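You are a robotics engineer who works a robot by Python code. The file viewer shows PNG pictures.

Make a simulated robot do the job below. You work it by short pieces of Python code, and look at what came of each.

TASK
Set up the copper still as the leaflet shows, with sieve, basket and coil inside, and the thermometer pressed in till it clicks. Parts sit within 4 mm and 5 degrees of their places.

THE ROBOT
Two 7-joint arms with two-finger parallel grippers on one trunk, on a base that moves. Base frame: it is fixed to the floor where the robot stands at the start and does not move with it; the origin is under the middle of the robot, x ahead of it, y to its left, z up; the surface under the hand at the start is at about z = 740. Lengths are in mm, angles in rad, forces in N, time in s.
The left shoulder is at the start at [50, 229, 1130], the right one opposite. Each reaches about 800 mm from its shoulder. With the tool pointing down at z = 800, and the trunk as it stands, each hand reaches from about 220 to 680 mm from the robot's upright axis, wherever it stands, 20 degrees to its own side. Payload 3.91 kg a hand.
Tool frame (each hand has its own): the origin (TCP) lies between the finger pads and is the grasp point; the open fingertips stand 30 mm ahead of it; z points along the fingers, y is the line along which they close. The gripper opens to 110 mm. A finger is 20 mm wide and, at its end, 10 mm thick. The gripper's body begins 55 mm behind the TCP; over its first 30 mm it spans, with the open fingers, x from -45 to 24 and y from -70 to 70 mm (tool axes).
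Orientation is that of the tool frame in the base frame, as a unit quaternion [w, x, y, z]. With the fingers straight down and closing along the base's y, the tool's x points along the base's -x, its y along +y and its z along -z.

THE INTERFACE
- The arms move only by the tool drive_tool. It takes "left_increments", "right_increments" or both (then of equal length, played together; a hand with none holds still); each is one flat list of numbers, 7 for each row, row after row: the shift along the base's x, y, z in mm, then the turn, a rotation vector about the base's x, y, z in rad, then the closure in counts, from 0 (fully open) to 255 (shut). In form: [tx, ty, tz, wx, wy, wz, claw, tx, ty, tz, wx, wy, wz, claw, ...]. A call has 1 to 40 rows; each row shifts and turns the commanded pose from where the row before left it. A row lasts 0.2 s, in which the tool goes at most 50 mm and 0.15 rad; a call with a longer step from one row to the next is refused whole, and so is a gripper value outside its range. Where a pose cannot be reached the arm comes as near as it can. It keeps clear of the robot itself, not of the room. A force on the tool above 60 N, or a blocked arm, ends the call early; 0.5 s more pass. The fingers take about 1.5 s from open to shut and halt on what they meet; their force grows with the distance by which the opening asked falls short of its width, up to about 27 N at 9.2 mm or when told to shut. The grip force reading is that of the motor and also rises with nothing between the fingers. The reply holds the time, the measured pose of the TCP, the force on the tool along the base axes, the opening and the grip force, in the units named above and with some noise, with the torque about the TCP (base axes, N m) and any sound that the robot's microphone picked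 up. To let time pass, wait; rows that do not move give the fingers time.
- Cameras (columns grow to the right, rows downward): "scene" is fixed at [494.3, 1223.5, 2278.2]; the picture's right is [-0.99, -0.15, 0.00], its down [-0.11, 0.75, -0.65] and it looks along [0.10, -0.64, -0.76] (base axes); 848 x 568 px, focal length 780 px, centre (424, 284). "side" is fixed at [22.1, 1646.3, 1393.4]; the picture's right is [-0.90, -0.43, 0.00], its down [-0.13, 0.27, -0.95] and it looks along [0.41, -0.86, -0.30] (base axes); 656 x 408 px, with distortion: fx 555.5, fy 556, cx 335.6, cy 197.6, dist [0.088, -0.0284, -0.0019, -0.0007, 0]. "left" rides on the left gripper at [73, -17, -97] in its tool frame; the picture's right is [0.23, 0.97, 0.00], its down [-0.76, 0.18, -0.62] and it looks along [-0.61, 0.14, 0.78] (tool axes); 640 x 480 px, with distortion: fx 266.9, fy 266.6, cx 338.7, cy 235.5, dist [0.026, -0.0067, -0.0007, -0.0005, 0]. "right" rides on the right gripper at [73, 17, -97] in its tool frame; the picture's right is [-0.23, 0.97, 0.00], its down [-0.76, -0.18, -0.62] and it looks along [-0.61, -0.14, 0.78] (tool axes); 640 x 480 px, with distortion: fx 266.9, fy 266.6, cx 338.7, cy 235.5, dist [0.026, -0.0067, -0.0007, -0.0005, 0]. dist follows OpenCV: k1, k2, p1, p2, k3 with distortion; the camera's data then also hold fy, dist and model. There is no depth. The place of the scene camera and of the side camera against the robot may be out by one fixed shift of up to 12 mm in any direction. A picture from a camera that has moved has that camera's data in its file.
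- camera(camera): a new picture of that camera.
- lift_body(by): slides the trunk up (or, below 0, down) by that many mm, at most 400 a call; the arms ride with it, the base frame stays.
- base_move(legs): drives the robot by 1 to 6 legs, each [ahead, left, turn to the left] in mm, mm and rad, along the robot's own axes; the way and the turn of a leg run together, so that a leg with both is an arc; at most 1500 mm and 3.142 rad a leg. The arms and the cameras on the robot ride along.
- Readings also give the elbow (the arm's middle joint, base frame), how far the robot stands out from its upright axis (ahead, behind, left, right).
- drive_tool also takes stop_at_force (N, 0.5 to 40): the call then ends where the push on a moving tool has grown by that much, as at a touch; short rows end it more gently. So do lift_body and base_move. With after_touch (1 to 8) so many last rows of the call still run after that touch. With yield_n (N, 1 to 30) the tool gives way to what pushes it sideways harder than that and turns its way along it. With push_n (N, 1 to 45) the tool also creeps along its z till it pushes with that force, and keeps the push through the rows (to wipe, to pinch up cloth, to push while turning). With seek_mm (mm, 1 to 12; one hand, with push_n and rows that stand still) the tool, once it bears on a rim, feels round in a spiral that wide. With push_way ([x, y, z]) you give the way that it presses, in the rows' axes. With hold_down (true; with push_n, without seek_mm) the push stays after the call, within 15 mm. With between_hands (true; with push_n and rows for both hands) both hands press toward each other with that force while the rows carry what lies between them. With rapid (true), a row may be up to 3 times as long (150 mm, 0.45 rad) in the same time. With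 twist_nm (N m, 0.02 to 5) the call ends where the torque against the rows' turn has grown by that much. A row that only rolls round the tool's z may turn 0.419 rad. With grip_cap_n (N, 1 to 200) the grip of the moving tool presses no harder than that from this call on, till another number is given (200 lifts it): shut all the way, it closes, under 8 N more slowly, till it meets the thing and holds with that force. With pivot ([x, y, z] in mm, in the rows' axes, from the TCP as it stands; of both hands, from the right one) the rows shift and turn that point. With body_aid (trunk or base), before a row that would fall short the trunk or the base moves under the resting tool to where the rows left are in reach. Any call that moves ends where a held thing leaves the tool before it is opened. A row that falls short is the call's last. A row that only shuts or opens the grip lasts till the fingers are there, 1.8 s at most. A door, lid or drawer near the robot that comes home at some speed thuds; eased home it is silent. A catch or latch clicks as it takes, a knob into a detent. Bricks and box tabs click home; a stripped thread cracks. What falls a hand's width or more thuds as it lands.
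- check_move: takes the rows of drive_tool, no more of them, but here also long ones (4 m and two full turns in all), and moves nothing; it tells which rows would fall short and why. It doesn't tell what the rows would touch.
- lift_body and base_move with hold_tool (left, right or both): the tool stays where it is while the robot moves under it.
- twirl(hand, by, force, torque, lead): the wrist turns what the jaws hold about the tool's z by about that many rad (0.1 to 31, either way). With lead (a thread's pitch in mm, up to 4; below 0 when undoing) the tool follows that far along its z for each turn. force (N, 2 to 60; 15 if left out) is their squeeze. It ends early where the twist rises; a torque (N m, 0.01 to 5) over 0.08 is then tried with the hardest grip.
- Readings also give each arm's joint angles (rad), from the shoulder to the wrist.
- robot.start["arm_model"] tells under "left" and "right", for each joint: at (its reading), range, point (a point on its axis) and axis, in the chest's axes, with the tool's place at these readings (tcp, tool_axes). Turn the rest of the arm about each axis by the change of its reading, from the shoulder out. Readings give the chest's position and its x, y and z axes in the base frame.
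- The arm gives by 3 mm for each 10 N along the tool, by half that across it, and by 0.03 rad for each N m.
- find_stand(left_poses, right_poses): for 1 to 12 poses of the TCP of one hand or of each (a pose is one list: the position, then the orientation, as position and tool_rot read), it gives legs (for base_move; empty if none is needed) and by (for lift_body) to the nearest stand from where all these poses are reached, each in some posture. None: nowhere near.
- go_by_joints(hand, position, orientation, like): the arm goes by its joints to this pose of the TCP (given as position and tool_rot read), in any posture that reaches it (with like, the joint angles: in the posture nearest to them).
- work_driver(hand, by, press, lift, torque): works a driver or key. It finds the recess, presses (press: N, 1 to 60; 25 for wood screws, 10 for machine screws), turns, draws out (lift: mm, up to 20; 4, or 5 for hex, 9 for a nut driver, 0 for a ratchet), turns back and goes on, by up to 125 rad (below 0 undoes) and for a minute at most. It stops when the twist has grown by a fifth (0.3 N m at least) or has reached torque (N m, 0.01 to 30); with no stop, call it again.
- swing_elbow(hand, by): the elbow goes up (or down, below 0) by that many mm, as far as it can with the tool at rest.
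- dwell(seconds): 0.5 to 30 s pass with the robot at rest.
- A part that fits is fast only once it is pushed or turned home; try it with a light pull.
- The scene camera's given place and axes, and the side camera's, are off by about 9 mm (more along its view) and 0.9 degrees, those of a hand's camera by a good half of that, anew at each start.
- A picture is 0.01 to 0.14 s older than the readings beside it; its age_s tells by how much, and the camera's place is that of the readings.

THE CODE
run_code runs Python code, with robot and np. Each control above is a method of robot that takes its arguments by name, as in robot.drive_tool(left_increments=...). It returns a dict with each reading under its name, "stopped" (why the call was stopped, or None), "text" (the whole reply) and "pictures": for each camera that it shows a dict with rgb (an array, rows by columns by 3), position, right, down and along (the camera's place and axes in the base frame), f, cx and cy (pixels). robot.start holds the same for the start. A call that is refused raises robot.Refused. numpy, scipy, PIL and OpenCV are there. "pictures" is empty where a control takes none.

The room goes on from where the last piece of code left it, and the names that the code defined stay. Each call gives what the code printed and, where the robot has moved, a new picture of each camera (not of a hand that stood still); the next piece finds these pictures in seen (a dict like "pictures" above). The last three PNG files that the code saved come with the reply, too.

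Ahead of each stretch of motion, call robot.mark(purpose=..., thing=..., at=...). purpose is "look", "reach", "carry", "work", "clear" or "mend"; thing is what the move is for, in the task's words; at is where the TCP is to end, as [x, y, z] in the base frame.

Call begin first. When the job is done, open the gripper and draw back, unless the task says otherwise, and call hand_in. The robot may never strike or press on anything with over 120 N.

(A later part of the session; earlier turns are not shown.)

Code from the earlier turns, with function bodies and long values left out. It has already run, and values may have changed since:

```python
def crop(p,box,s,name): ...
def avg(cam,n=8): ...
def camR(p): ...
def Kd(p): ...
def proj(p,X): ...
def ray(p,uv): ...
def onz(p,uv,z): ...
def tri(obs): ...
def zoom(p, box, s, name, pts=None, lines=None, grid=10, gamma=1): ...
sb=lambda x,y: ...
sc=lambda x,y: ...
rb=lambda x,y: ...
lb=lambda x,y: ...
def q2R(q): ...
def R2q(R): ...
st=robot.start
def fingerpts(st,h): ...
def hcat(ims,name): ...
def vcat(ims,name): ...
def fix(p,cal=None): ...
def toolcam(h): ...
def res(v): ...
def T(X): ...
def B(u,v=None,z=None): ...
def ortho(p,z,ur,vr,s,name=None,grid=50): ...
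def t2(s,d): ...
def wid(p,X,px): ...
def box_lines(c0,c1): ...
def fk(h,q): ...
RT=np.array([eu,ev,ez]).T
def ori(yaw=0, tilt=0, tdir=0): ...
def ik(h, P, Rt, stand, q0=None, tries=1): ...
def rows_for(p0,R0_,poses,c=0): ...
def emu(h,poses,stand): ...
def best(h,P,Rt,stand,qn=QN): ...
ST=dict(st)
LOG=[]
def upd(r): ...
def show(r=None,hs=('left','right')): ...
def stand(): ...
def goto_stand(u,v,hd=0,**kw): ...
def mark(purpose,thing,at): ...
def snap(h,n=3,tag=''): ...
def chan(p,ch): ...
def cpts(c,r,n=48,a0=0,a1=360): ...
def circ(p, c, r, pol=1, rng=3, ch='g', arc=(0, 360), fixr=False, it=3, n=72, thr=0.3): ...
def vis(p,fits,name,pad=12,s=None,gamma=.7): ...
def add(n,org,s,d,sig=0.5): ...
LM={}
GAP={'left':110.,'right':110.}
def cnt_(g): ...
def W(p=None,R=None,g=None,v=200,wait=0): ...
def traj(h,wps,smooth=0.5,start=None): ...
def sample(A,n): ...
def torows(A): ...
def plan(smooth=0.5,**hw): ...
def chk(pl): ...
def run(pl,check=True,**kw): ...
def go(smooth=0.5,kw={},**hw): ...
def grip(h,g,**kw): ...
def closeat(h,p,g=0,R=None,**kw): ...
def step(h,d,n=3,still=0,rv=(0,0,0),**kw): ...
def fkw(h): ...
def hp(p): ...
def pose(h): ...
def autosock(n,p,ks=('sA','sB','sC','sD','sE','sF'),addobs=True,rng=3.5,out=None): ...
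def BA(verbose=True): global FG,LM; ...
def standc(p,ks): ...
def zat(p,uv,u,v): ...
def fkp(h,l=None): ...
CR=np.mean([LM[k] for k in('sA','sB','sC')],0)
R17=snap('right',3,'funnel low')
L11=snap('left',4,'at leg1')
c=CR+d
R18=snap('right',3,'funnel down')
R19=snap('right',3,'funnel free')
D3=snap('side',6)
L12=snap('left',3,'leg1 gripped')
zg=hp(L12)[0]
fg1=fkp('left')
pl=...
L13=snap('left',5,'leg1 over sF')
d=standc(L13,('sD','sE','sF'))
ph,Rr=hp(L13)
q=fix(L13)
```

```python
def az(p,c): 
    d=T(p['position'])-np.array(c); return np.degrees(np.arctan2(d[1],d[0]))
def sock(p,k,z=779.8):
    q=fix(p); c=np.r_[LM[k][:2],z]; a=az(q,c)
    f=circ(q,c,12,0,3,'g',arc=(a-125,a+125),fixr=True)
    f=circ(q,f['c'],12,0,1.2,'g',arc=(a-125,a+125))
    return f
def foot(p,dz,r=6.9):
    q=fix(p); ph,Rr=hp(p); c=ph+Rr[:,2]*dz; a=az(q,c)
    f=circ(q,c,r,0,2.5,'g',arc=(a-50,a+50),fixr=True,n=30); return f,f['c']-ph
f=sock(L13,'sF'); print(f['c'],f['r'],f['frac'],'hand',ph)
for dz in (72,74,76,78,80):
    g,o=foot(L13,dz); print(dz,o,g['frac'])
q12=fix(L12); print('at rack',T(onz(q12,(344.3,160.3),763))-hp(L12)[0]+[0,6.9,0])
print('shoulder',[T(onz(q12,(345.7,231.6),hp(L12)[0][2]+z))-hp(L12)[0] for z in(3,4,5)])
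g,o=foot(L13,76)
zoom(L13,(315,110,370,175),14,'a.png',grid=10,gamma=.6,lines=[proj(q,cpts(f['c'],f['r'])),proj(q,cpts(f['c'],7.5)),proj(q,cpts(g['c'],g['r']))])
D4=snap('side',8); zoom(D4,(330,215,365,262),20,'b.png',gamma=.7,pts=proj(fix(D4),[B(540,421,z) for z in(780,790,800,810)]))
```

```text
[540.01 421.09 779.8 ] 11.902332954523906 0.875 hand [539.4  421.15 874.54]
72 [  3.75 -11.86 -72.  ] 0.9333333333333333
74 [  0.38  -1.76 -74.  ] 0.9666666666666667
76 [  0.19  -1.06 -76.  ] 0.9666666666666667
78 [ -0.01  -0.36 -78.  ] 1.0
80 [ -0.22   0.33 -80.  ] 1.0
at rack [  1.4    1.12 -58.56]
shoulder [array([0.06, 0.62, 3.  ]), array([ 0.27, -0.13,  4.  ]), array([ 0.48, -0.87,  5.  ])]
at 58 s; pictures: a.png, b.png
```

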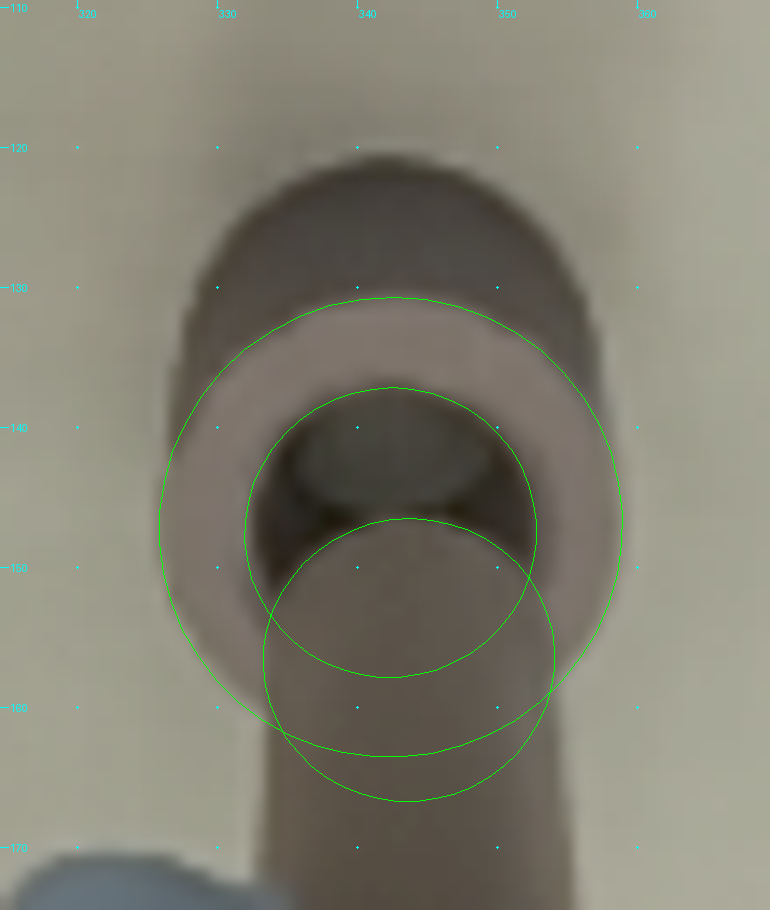

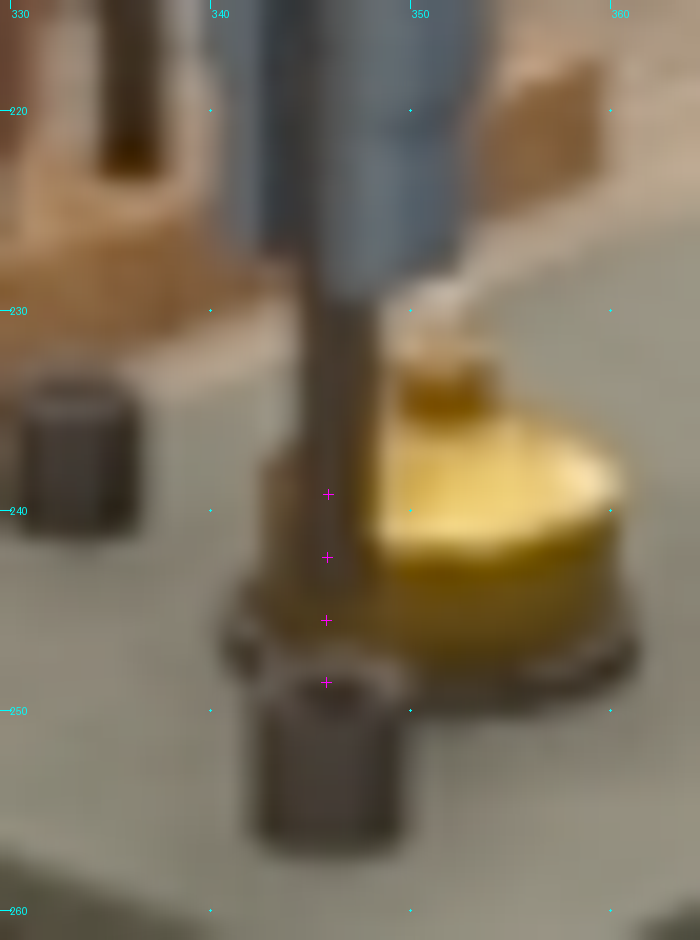

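```python
def insert(h,dxy,dz,first=10,force=6,n=None,**kw):
    # lateral correction during the first part of the way down, then straight
    rows=[]; c=cnt_(GAP[h])
    k=2
    for i in range(k): rows+=[*(RT@np.array([dxy[0]/k,dxy[1]/k,-first/k])),0,0,0,c]
    n=n or max(2,int(np.ceil((dz-first)/4.)))
    for i in range(n): rows+=[0,0,-(dz-first)/n,0,0,0,c]
    z0=fkp(h)[2]
    r=upd(robot.drive_tool(**{h+'_increments':[float(x) for x in rows]},stop_at_force=force,**kw)); show(r,(h,)); print('travel',round(z0-fkp(h)[2],1),'fk',fkp(h)); return r
def show(r=None,hs=('left','right')):
    if r is not None and r.get('stopped'): print('STOPPED:',r['stopped'][:90])
    for h in hs:
        p,Rr=pose(h); print(h,'uvz',p,'zax',np.round(Rr[:,2]*1000),'gap',ST[h+'_finger_gap'],'gf',ST[h+'_gripper_force'],'F',T(ST[h+'_contact_force']),'Tq',T(ST[h+'_ft_torque']),'q',ST[h+'_joint angles'])
    if r is not None:
        ex={k:v for k,v in r.items() if k not in st and k!='pictures' and 'joints allow' not in k and 'stopped' not in k}
        if ex: print(ex)
r=insert('left',(0.7,-0.05),44)
L14=snap('left',3,'leg1 in'); zoom(L14,(300,110,400,270),6,'a.png',grid=10,gamma=.6); print(fg1)
```

```text
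STOPPED: stopped in row 11 (left hand): the force on the tool changed by as much as was asked; the 
left uvz [539.8  419.35 836.3 ] zax [   -1.     2. -1000.] gap 13.4 gf 21.4 F [ 0.25 -0.44  0.4 ] Tq [-0.05  0.03  0.02] q [1.431, 1.133, -1.915, 2.4, -1.967, 1.309, -0.239]
travel 38.9 fk [541.3  420.75 837.53]
[750.22 408.31 821.71]
at 61 s; pictures: scene, left, side, a.png
```

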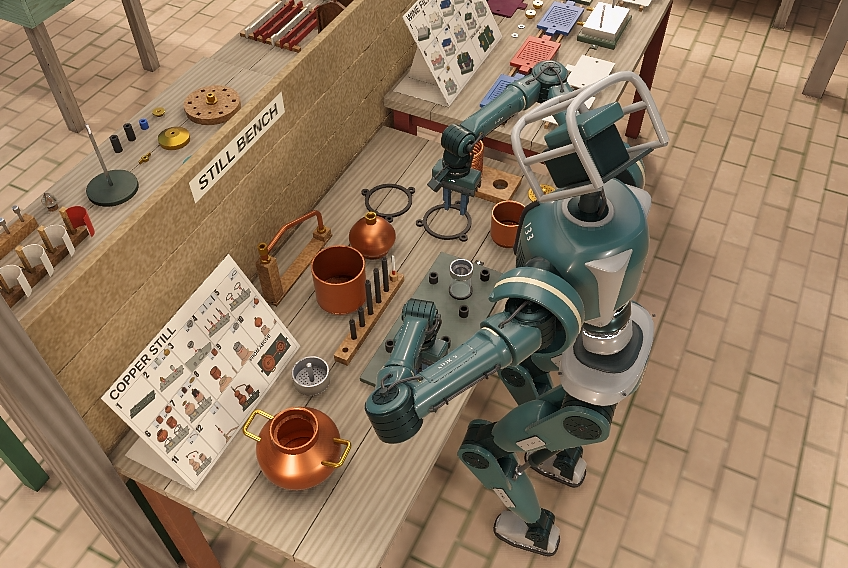

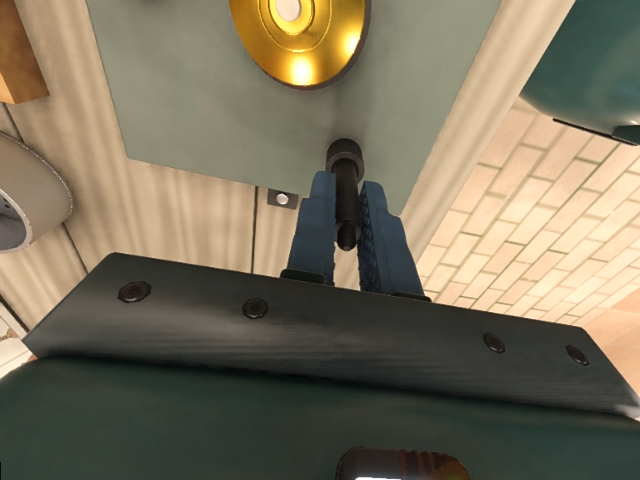

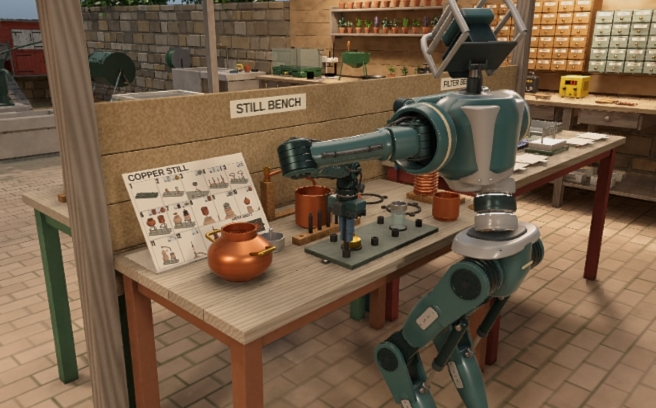

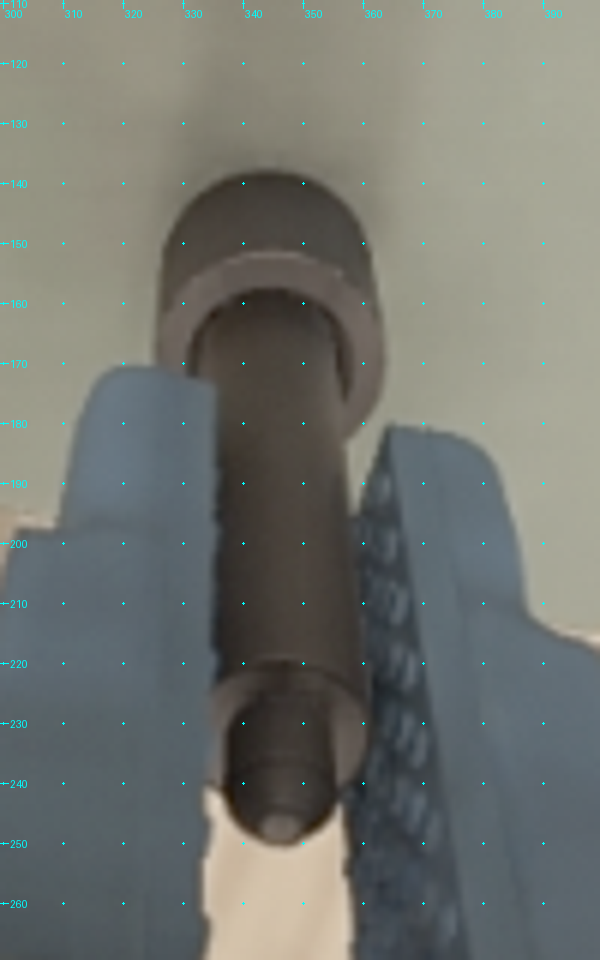

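```python
def legpos(p,zsh,r=6.9,guess=None):
    q=fix(p); ph,Rr=hp(p); c=np.r_[(guess if guess is not None else ph)[:2],zsh]; a=az(q,c)
    f=circ(q,c,r,0,3,'g',arc=(a-120,a+120),fixr=True); f=circ(q,f['c'],r,0,1.2,'g',arc=(a-120,a+120))
    return f
mark('clear','short leg',(540,421,900)); grip('left',31)
mark('reach','short leg',(747.6,367.7,821.5))
r=go(left=[W((540,421,890),v=120),W((580,412,905),v=160),W((730,371,890),v=180),W((748,367.6,865),v=100),W((748,367.6,821.5),v=80)])
L15=snap('left',4,'at leg2'); ph,Rr=hp(L15); f=legpos(L15,825.3); print(f['c']-ph,f['r'],f['frac'])
zoom(L15,(300,110,400,270),6,'a.png',grid=10,gamma=.6,lines=[proj(fix(L15),cpts(f['c'],f['r']))])
```

```text
left uvz [539.75 419.44 836.3 ] zax [   -1.     2. -1000.] gap 31.5 gf 0.1 F [-0.44  0.07 -0.1 ] Tq [-0.02  0.    0.03] q [1.431, 1.133, -1.916, 2.4, -1.967, 1.307, -0.239]
{'left_mean force': [-0.2, -0.25, -0.08], 'right_mean force': [0.2, -0.36, -0.06]}
check(15 rows): every row is in reach
left uvz [747.24 369.25 819.81] zax [   -2.     2. -1000.] gap 31.5 gf 0.1 F [-0.13  0.06 -0.2 ] Tq [ 0.01 -0.02 -0.02] q [1.426, 0.641, -1.765, 1.566, -1.689, 1.295, -0.616]
[-1.71 -2.36  5.49] 6.784334981521829 0.4444444444444444
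at 65 s; pictures: scene, left, side, a.png
```

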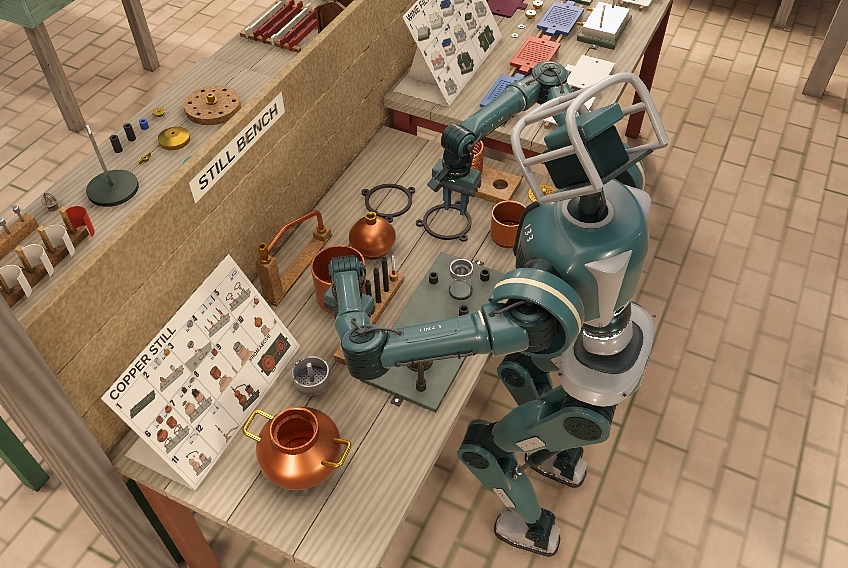

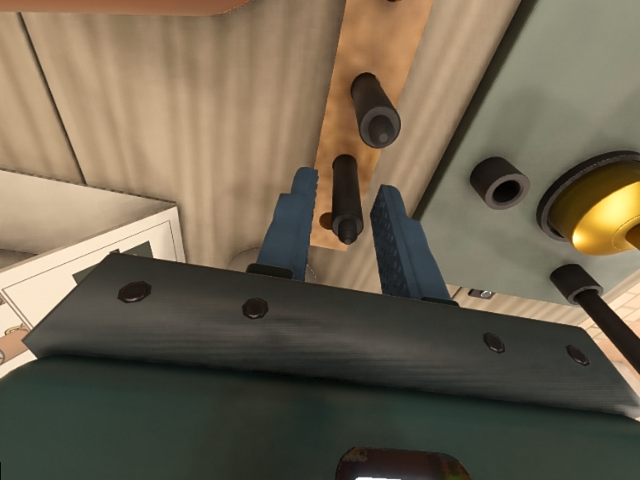

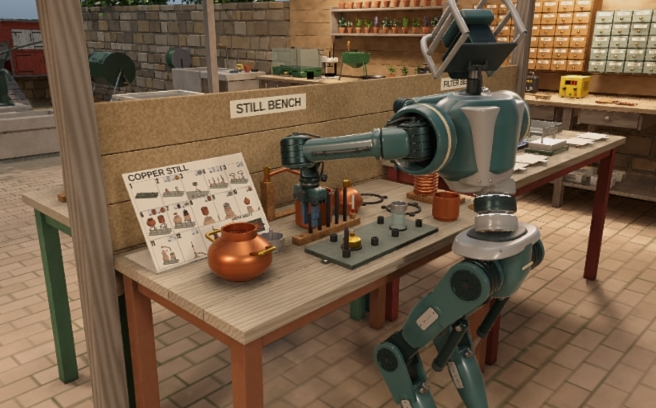

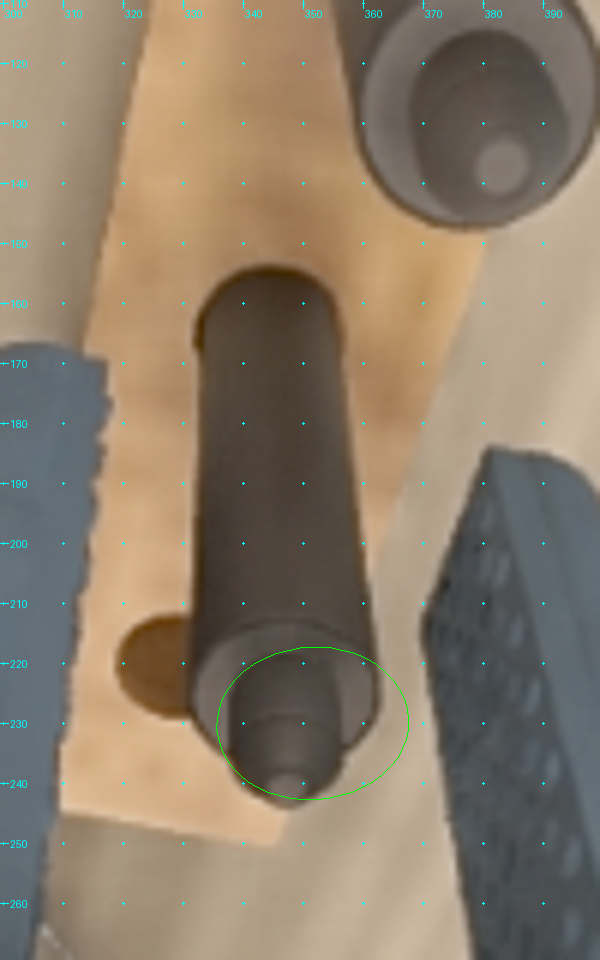

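```python
q=fix(L15); print(T(onz(q,(346.9,224.6),825.3))-ph, T(onz(q,(344.4,164.8),763))-ph, fkp('left'))
o=T(onz(q,(346.9,224.6),824.6))-ph
closeat('left',ph+[o[0],o[1]+0.3,0.8])
L16=snap('left',3,'leg2 gripped'); zg=hp(L16)[0]; fg=fkp('left')
mark('carry','short leg',(539.8,288,837))
r=go(0.6,left=[W(zg+[0,0,35],v=50),W((738,366,900),v=120),W((680,335,910),v=160),W((565,290,895),v=160),W((539.8,288,876),v=70)])
def look_ins(h,k,dz,name='a.png'):
    p=snap(h,5,'over '+k); q=fix(p); ph,Rr=hp(p); f=sock(p,k); g,o=foot(p,dz)
    print('socket',f['c'],round(f['r'],2),round(f['frac'],2),'foot off',o,round(g['frac'],2),'move',(f['c']-g['c'])[:2])
    zoom(p,(305,95,385,265),6,name,grid=10,gamma=.6,lines=[proj(q,cpts(f['c'],f['r'])),proj(q,cpts(g['c'],g['r']))])
    return p,(f['c']-g['c'])[:2]
print(fg)
L17,mv=look_ins('left','sD',79+fg[2]-fg1[2])
```

```text
[ 1.02 -4.92  5.49] [  0.81  -3.83 -56.81] [748.28 370.73 821.92]
left uvz [748.8  364.8  821.56] zax [   -3.     3. -1000.] gap 13.4 gf 21.8 F [ 0.18 -0.89  0.3 ] Tq [ 0.01  0.01 -0.02] q [1.428, 0.628, -1.763, 1.56, -1.688, 1.3, -0.611]
check(17 rows): every row is in reach
left uvz [538.17 287.33 876.49] zax [   -1.     2. -1000.] gap 13.3 gf 21.3 F [ 0.25 -0.76 -0.6 ] Tq [-0.02  0.02  0.03] q [1.491, 0.604, -1.773, 2.332, -1.787, 1.442, 0.178]
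[749.46 366.15 823.36]
socket [538.1  286.98 779.8 ] 11.88 0.89 foot off [  0.06   1.15 -80.65] 0.97 move [-0.12 -1.5 ]
at 70 s; pictures: scene, left, side, a.png
```

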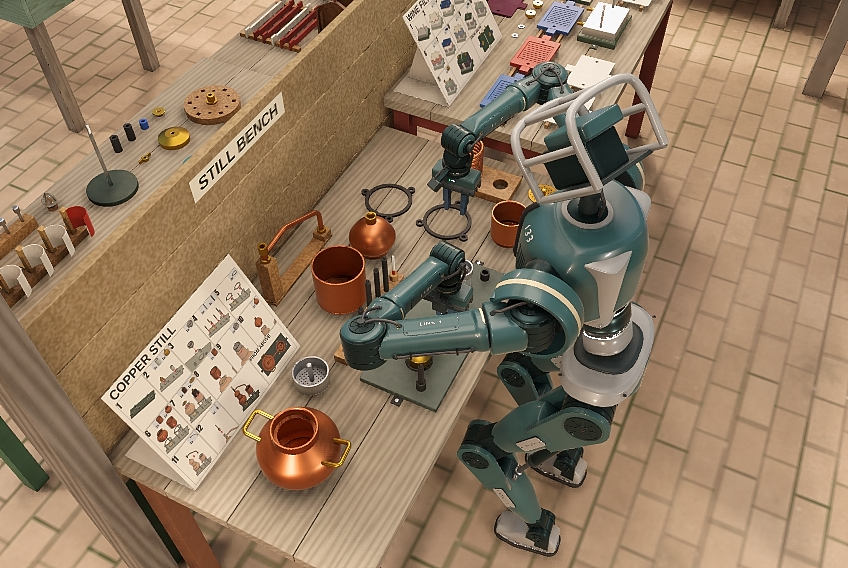

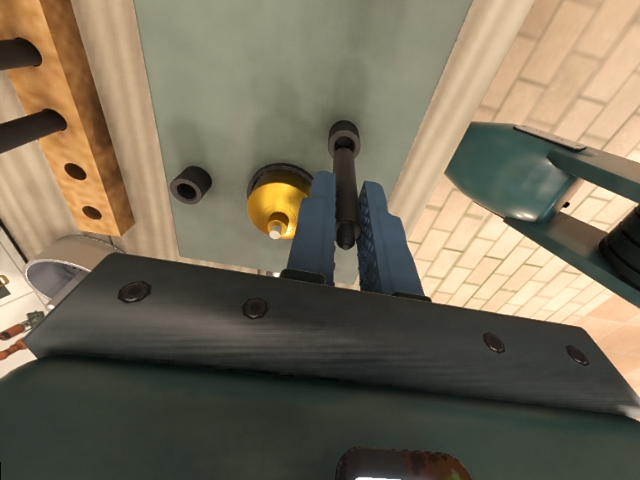

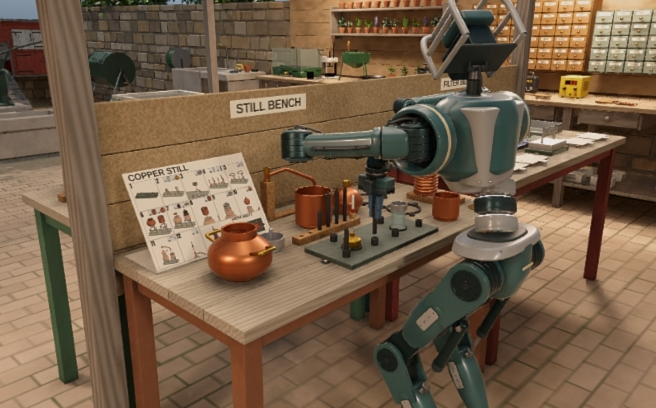

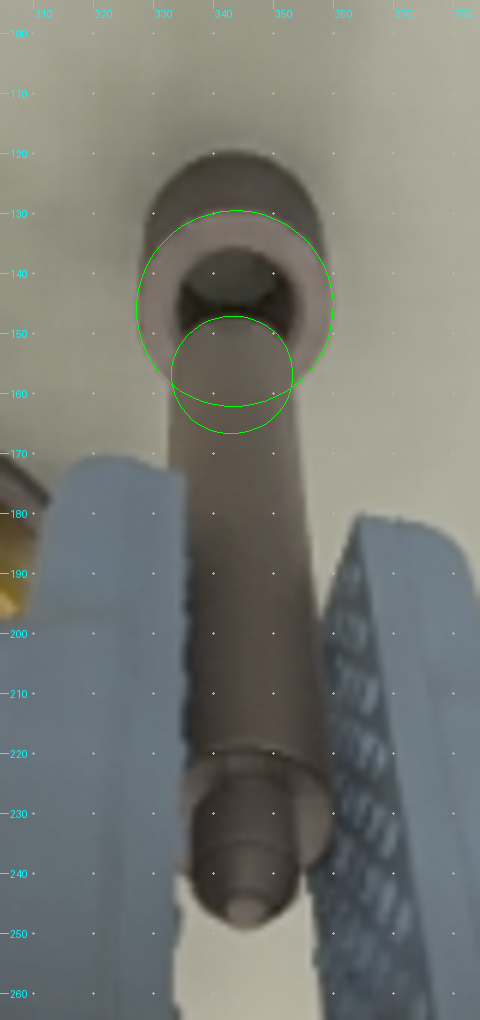

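```python
r=insert('left',mv,45)
print('above grasp',fkp('left')[2]-fg[2])
if abs(fkp('left')[2]-fg[2]-16)<3:
    L18=snap('left',3,'leg2 in')
    mark('clear','short leg',(540,288,900)); grip('left',31)
    mark('reach','short leg',(747.8,325.3,821.5))
    r=go(left=[W((539.5,287,890),v=120),W((580,300,905),v=160),W((730,325,895),v=180),W((748.3,325,868),ori(90),v=100),W((748.3,325,822),v=70)])
    L19=snap('left',4,'at leg3'); ph,Rr=hp(L19)
    hcat([zoom(L18,(300,110,400,270),6,None,grid=10,gamma=.6),zoom(L19,(300,110,400,270),6,None,grid=10,gamma=.6)],'a.png')
```

```text
STOPPED: stopped in row 11 (left hand): the force on the tool changed by as much as was asked; the 
left uvz [539.69 286.83 838.53] zax [   -1.     4. -1000.] gap 13.3 gf 21.3 F [-0.76  0.07  1.3 ] Tq [ 0.01 -0.03 -0.01] q [1.421, 0.585, -1.854, 2.285, -1.908, 1.386, 0.178]
travel 37.7 fk [541.76 286.1  839.64]
above grasp 16.274444080859098
left uvz [539.68 287.01 838.5 ] zax [   -1.     4. -1000.] gap 31.4 gf 0.0 F [-0.23 -0.92  0.2 ] Tq [ 0.01 -0.01  0.02] q [1.412, 0.59, -1.836, 2.288, -1.904, 1.4, 0.175]
{'left_mean force': [0.2, -0.13, 0.31], 'right_mean force': [0.06, 0.05, 0.13]}
check(16 rows): every row is in reach
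left uvz [749.21 323.93 822.29] zax [   -2.     2. -1000.] gap 31.4 gf 0.1 F [ 0.54 -0.04 -0.2 ] Tq [0.   0.02 0.01] q [1.403, 0.527, -1.728, 1.529, -1.709, 1.33, -0.541]
at 77 s; pictures: scene, left, side, a.png
```

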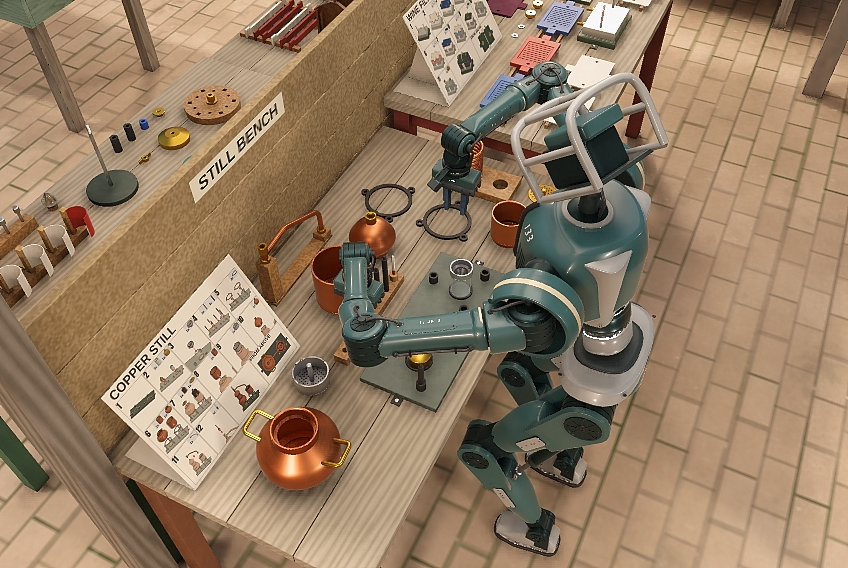

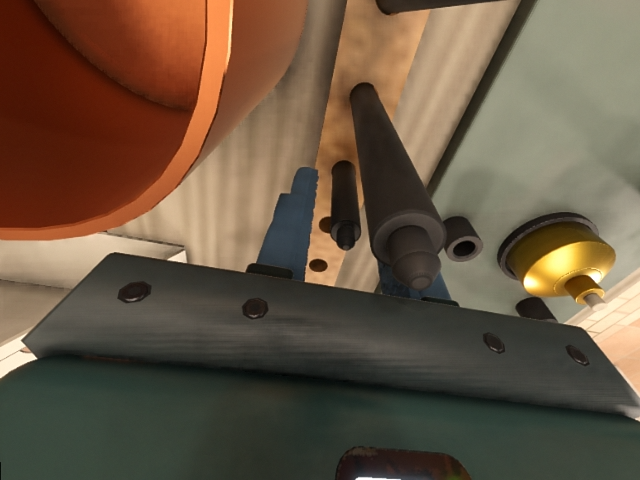

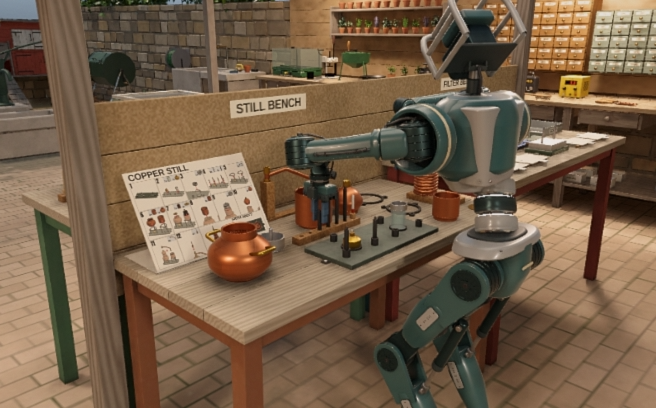

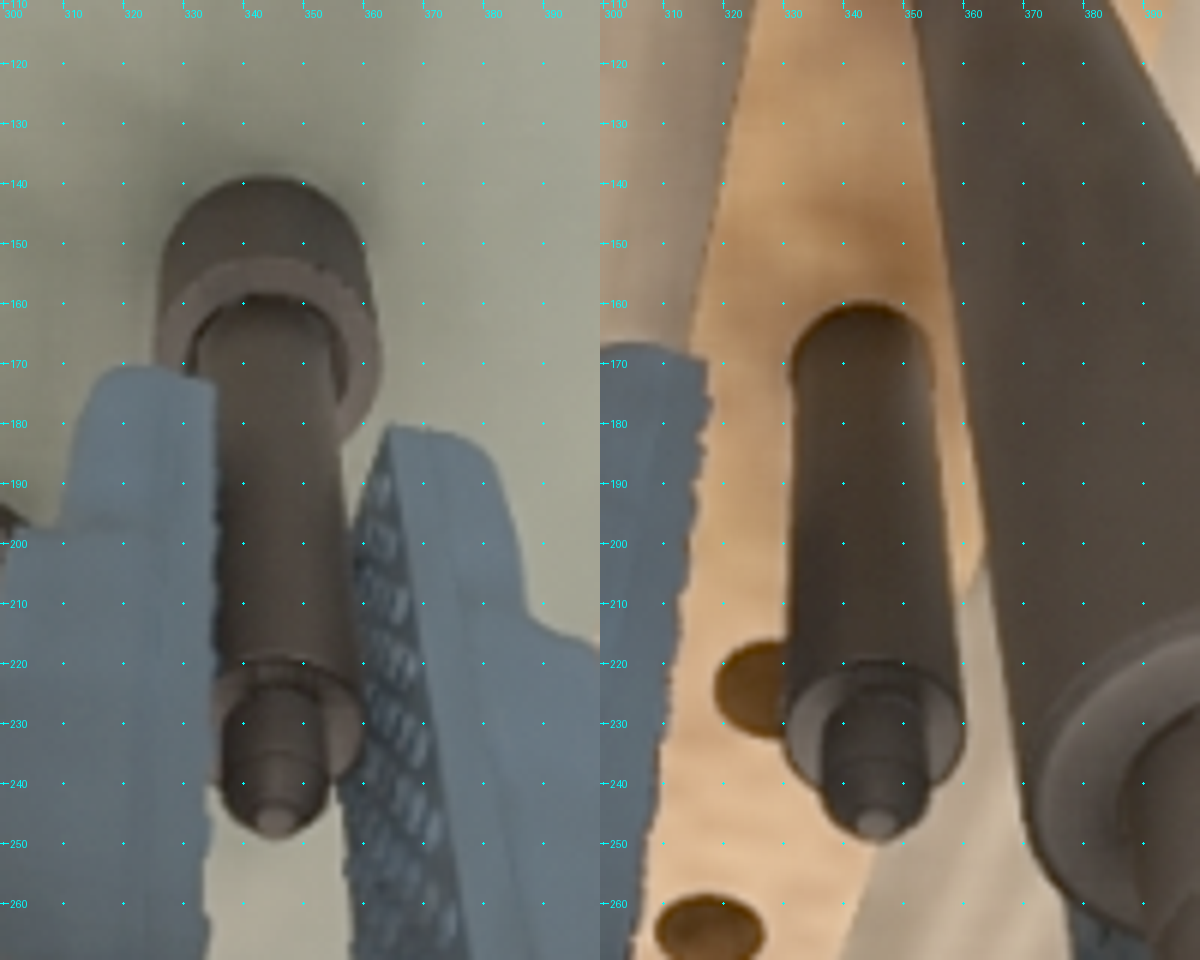

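```python
grip('left',0)
zg=pose('left')[0]; fg=fkp('left')
mark('carry','short leg',(655,354.3,838))
r=go(0.6,left=[W(zg+[0,0,35],v=50),W((738,329,888),v=100),W((675,350,888),v=120),W((655,354.3,876),v=60)])
L20,mv=look_ins('left','sE',79+fg[2]-fg1[2])
```

```text
left uvz [749.55 324.03 822.18] zax [   -1.     2. -1000.] gap 13.3 gf 21.6 F [ 0.35 -0.1  -0.5 ] Tq [-0.03 -0.01 -0.01] q [1.403, 0.525, -1.728, 1.527, -1.709, 1.33, -0.541]
{'left_mean force': [0.21, -0.24, 0.03], 'right_mean force': [-0.01, 0.08, 0.06]}
check(13 rows): every row is in reach
left uvz [654.   353.79 876.41] zax [    2.     3. -1000.] gap 13.2 gf 21.9 F [ 1.17 -0.04 -0.2 ] Tq [ 0.02 -0.04 -0.02] q [1.522, 0.782, -1.733, 2.019, -1.689, 1.412, -0.323]
socket [655.52 353.78 779.8 ] 11.96 0.89 foot off [  0.42   0.81 -79.87] 1.0 move [ 1.09 -0.83]
at 81 s; pictures: scene, left, side, a.png
```

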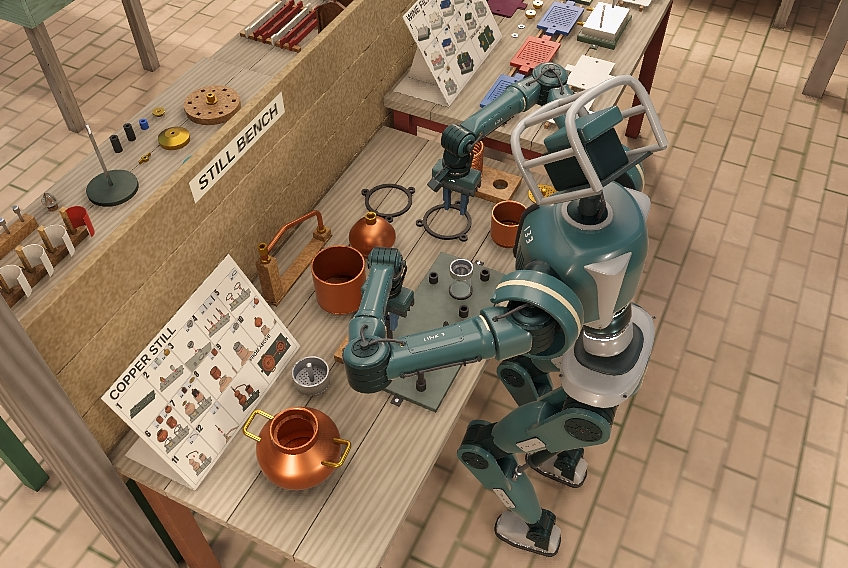

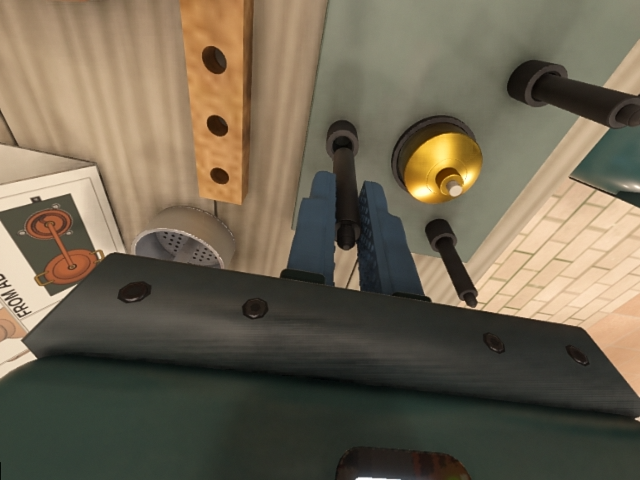

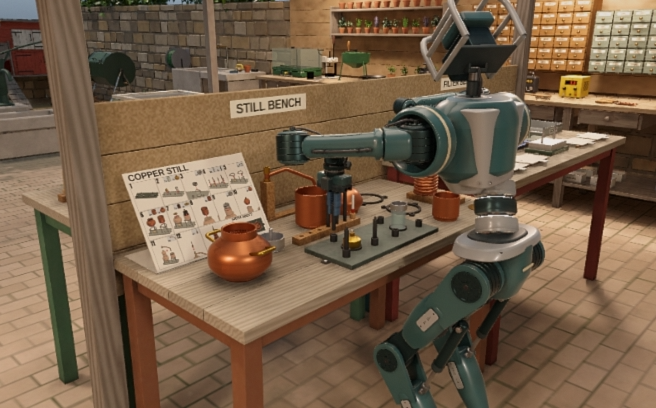

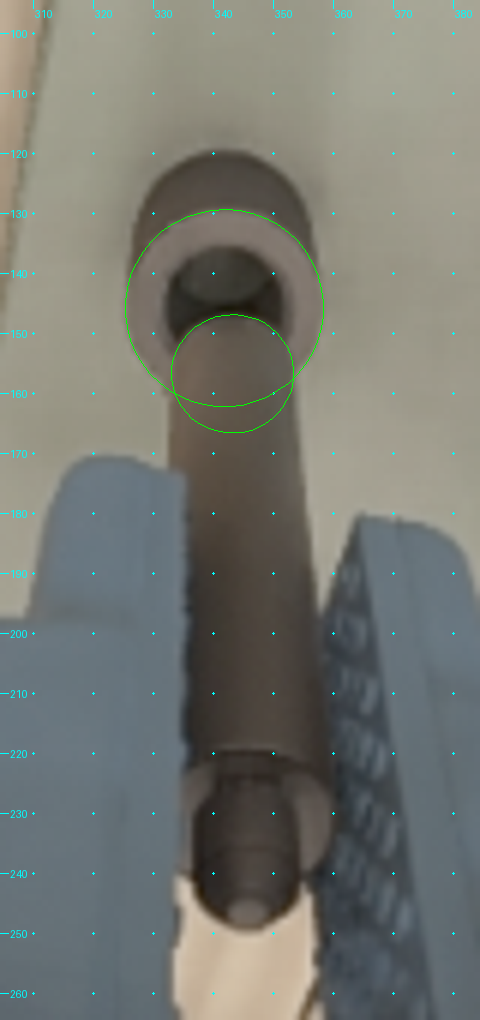

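```python
r=insert('left',mv,45)
print('above grasp',fkp('left')[2]-fg[2])
q=fix(L19)
for z in (876,878,880,882): print(z,T(onz(q,(408.5,238),z)),np.linalg.norm(onz(q,(371,243),z)-onz(q,(446.5,233),z)))
if abs(fkp('left')[2]-fg[2]-16)<3:
    L21=snap('left',3,'leg3 in')
    mark('clear','short leg',(690,690,990)); grip('left',31)
    mark('reach','long leg',(748,201,876))
    r=go(0.6,left=[W((655,354.3,895),v=120),W((660,450,960),ori(115),55),W((690,690,985),ori(180),110)],
         right=[W(wait=0.6),W((735,185,960),v=130),W((748,201,935),ori(-90),v=80)])
    R20=snap('right',5,'over leg6'); L22=snap('left',6,'over pot')
    zoom(R20,(300,20,400,220),5,'a.png',grid=10,gamma=.6)
```

```text
STOPPED: stopped in row 11 (left hand): the force on the tool changed by as much as was asked; the 
left uvz [654.48 353.06 838.02] zax [   -1.    -5. -1000.] gap 13.2 gf 21.9 F [ 0.16 -0.16  0.9 ] Tq [-0.03  0.    0.  ] q [1.443, 0.768, -1.766, 1.977, -1.768, 1.346, -0.33]
travel 38.7 fk [656.58 353.56 838.42]
above grasp 15.836965609961794
876 [747.36 285.48 876.  ] 14.875776217701679
878 [748.39 284.06 878.  ] 14.160428622763378
880 [749.42 282.63 880.  ] 13.445081027824964
882 [750.45 281.21 882.  ] 12.729733432886661
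left uvz [654.86 354.4  837.07] zax [   -3.    -3. -1000.] gap 31.6 gf 0.0 F [ 0.92 -0.23  0.2 ] Tq [0.04 0.   0.03] q [1.443, 0.771, -1.768, 1.977, -1.768, 1.346, -0.335]
{'left_mean force': [-0.28, -0.31, 0.12], 'right_mean force': [0.21, -0.12, 0.06]}
check(18 rows): every row is in reach
left uvz [690.74 689.31 985.1 ] zax [    1.     2. -1000.] gap 110.1 gf 0.0 F [ 0.25  0.19 -0.2 ] Tq [ 0.03  0.02 -0.01] q [1.721, 1.354, -1.616, 1.529, -1.545, 1.674, 0.169]
right uvz [749.74 201.81 934.28] zax [   -0.    -1. -1000.] gap 31.7 gf 0.0 F [-0.16 -0.16  0.9 ] Tq [-0.02  0.03  0.02] q [1.613, 0.171, -1.66, 1.36, -1.515, 1.501, -0.384]
at 89 s; pictures: scene, right, left, side, a.png
```

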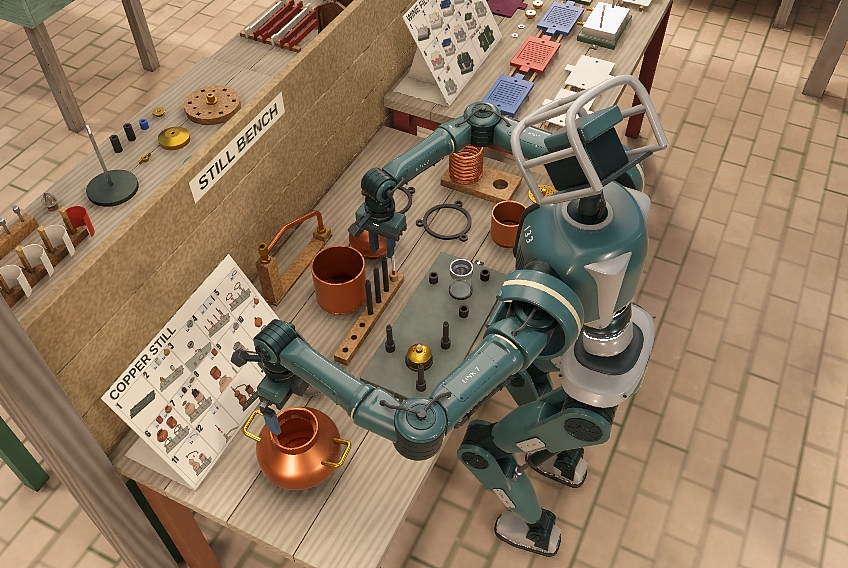

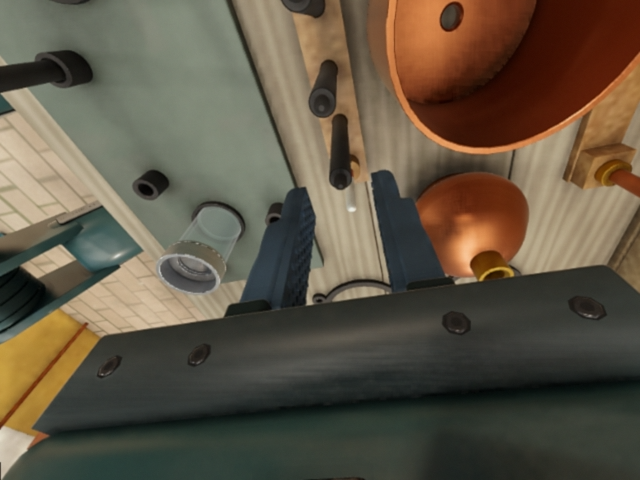

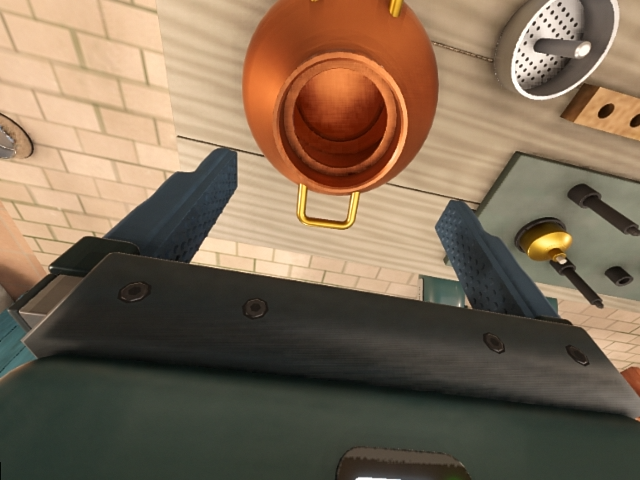

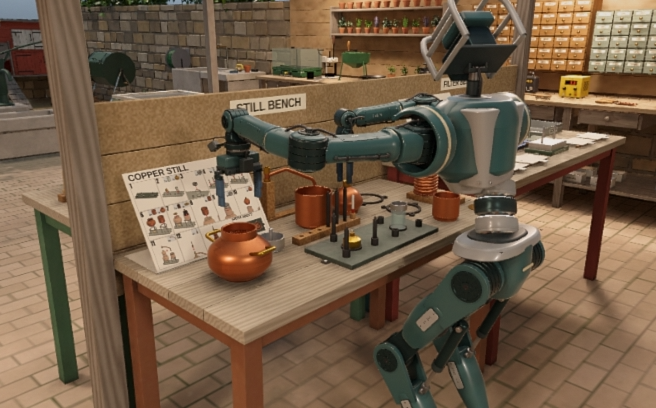

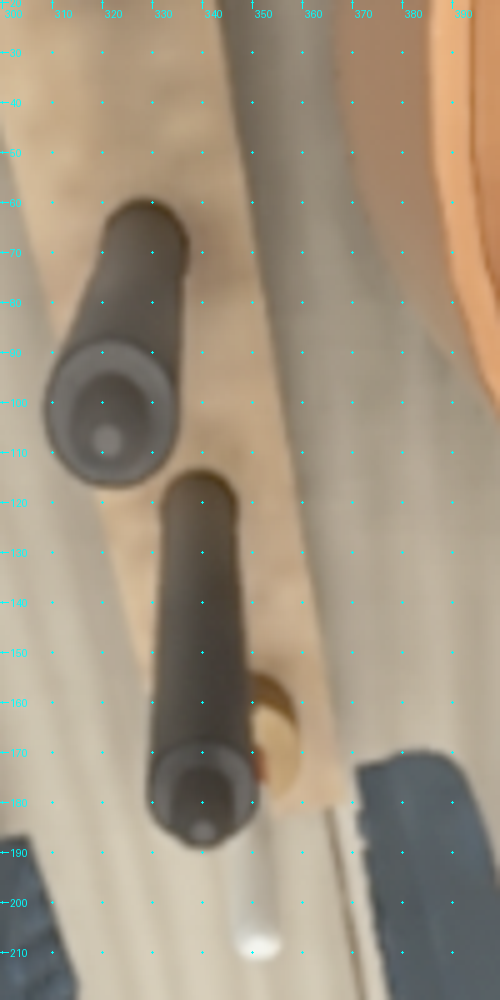

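```python
q=fix(R20); ph,Rr=hp(R20); l6=T(onz(q,(339.9,177.3),879.3)); l5=T(onz(q,(321.9,102),879.3)); print(l6,l5,ph, T(onz(q,(339.2,121.3),763)), T(onz(q,(328.6,68),763)))
r=go(right=[W((l6[0],l6[1],910),ori(-90),v=70),W((l6[0],l6[1],875),v=70)])
R21=snap('right',4,'at leg6'); ph,Rr=hp(R21)
zoom(R21,(295,110,395,270),6,'a.png',grid=10,gamma=.6,lines=[proj(fix(R21),cpts(ph+[0,0,z],6.9)) for z in(879.3-ph[2],763-ph[2])])
```

```text
[748.92 200.33 879.3 ] [748.98 242.12 879.3 ] [749.74 201.81 934.28] [748.67 200.48 763.  ] [749.22 243.37 763.  ]
check(7 rows): every row is in reach
right uvz [747.71 199.34 874.9 ] zax [    0.    -3. -1000.] gap 31.7 gf 0.1 F [ 0.06 -0.82  0.2 ] Tq [ 0.03 -0.01 -0.01] q [1.517, 0.166, -1.719, 1.346, -1.59, 1.408, -0.382]
at 91 s; pictures: scene, right, side, a.png
```

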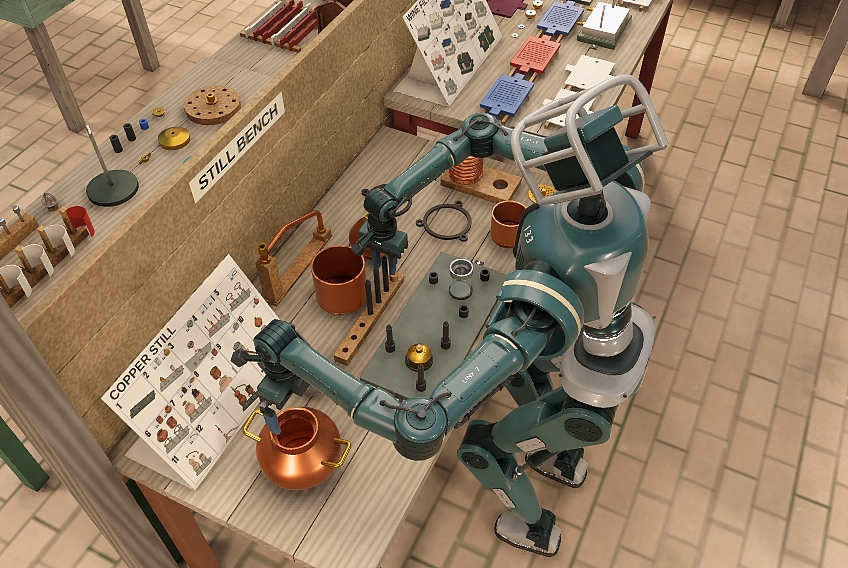

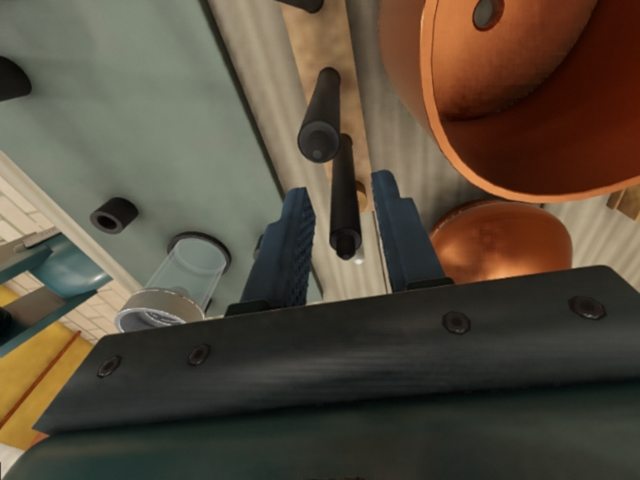

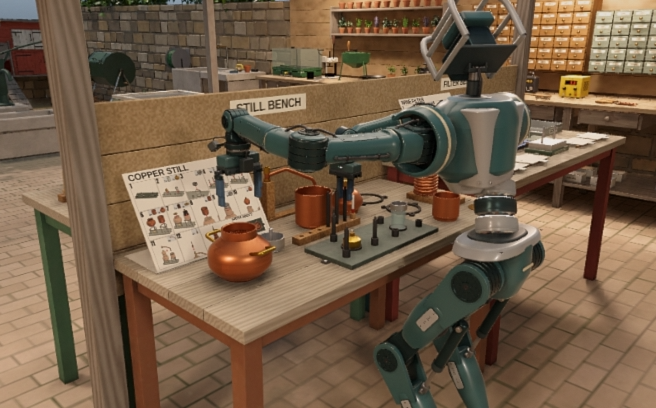

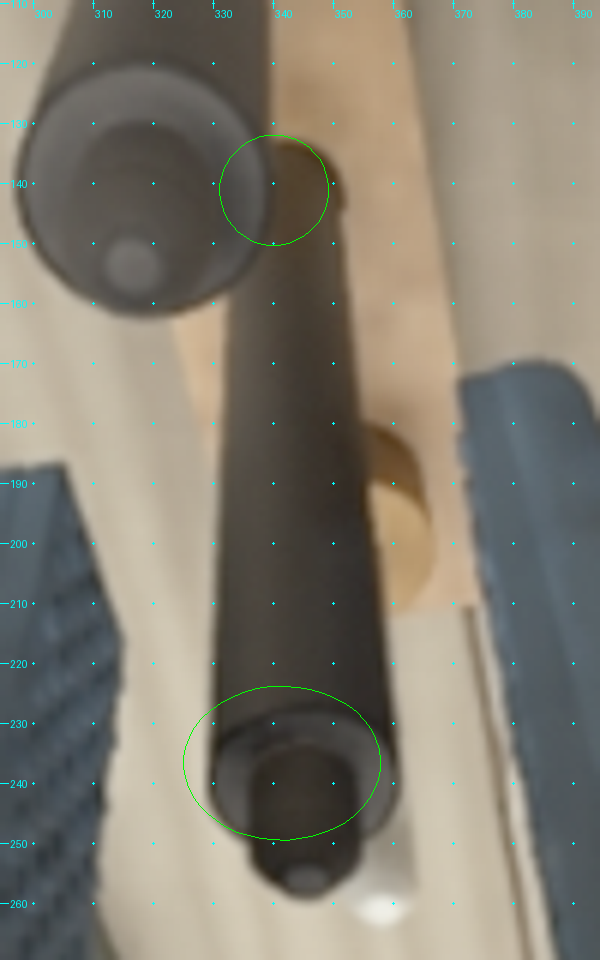

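```python
q=fix(R21); o=T(onz(q,(345.3,239.3),879.3))-ph; o2=T(onz(q,(343,142),763))-ph; print(o,o2)
closeat('right',ph+[(o[0]+o2[0])/2,(o[1]+o2[1])/2,0],grip_cap_n=22)
R22=snap('right',3,'leg6 gripped'); zg=hp(R22)[0]; fg=fkp('right')
mark('carry','long leg',(539.7,48.2,891))
r=go(0.6,right=[W(zg+[0,0,35],v=50),W((742,197,975),v=140),W((690,160,1005),v=160),W((560,55,990),v=160),W((539.7,48.2,960),v=110),W((539.7,48.2,930),v=70)])
dzl=fg[2]-742.7; print(fg,dzl)
R23,mv=look_ins('right','sB',dzl)
for dz in (dzl-2,dzl+2): print(foot(R23,dz)[1])
```

```text
[ 1.32 -1.47  4.4 ] [   1.96   -0.91 -111.9 ]
right uvz [749.5  198.76 875.07] zax [    2.    -1. -1000.] gap 13.7 gf 22.4 F [-0.5   0.26  0.7 ] Tq [ 0.02 -0.   -0.05] q [1.517, 0.166, -1.717, 1.34, -1.59, 1.408, -0.389]
check(21 rows): every row is in reach
right uvz [539.5   47.06 930.6 ] zax [    1.    -3. -1000.] gap 13.7 gf 22.0 F [ 0.22  0.28 -0.9 ] Tq [-0.02 -0.03 -0.02] q [1.632, 0.829, -1.689, 2.447, -1.6, 1.494, 0.047]
[751.23 199.57 874.84] 132.1379571444936
socket [540.57  51.97 779.8 ] 11.08 0.74 foot off [   0.17    0.5  -132.14] 1.0 move [0.9 4.4]
[   0.27    1.04 -130.14]
[   0.06   -0.04 -134.14]
at 97 s; pictures: scene, right, side, a.png
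```

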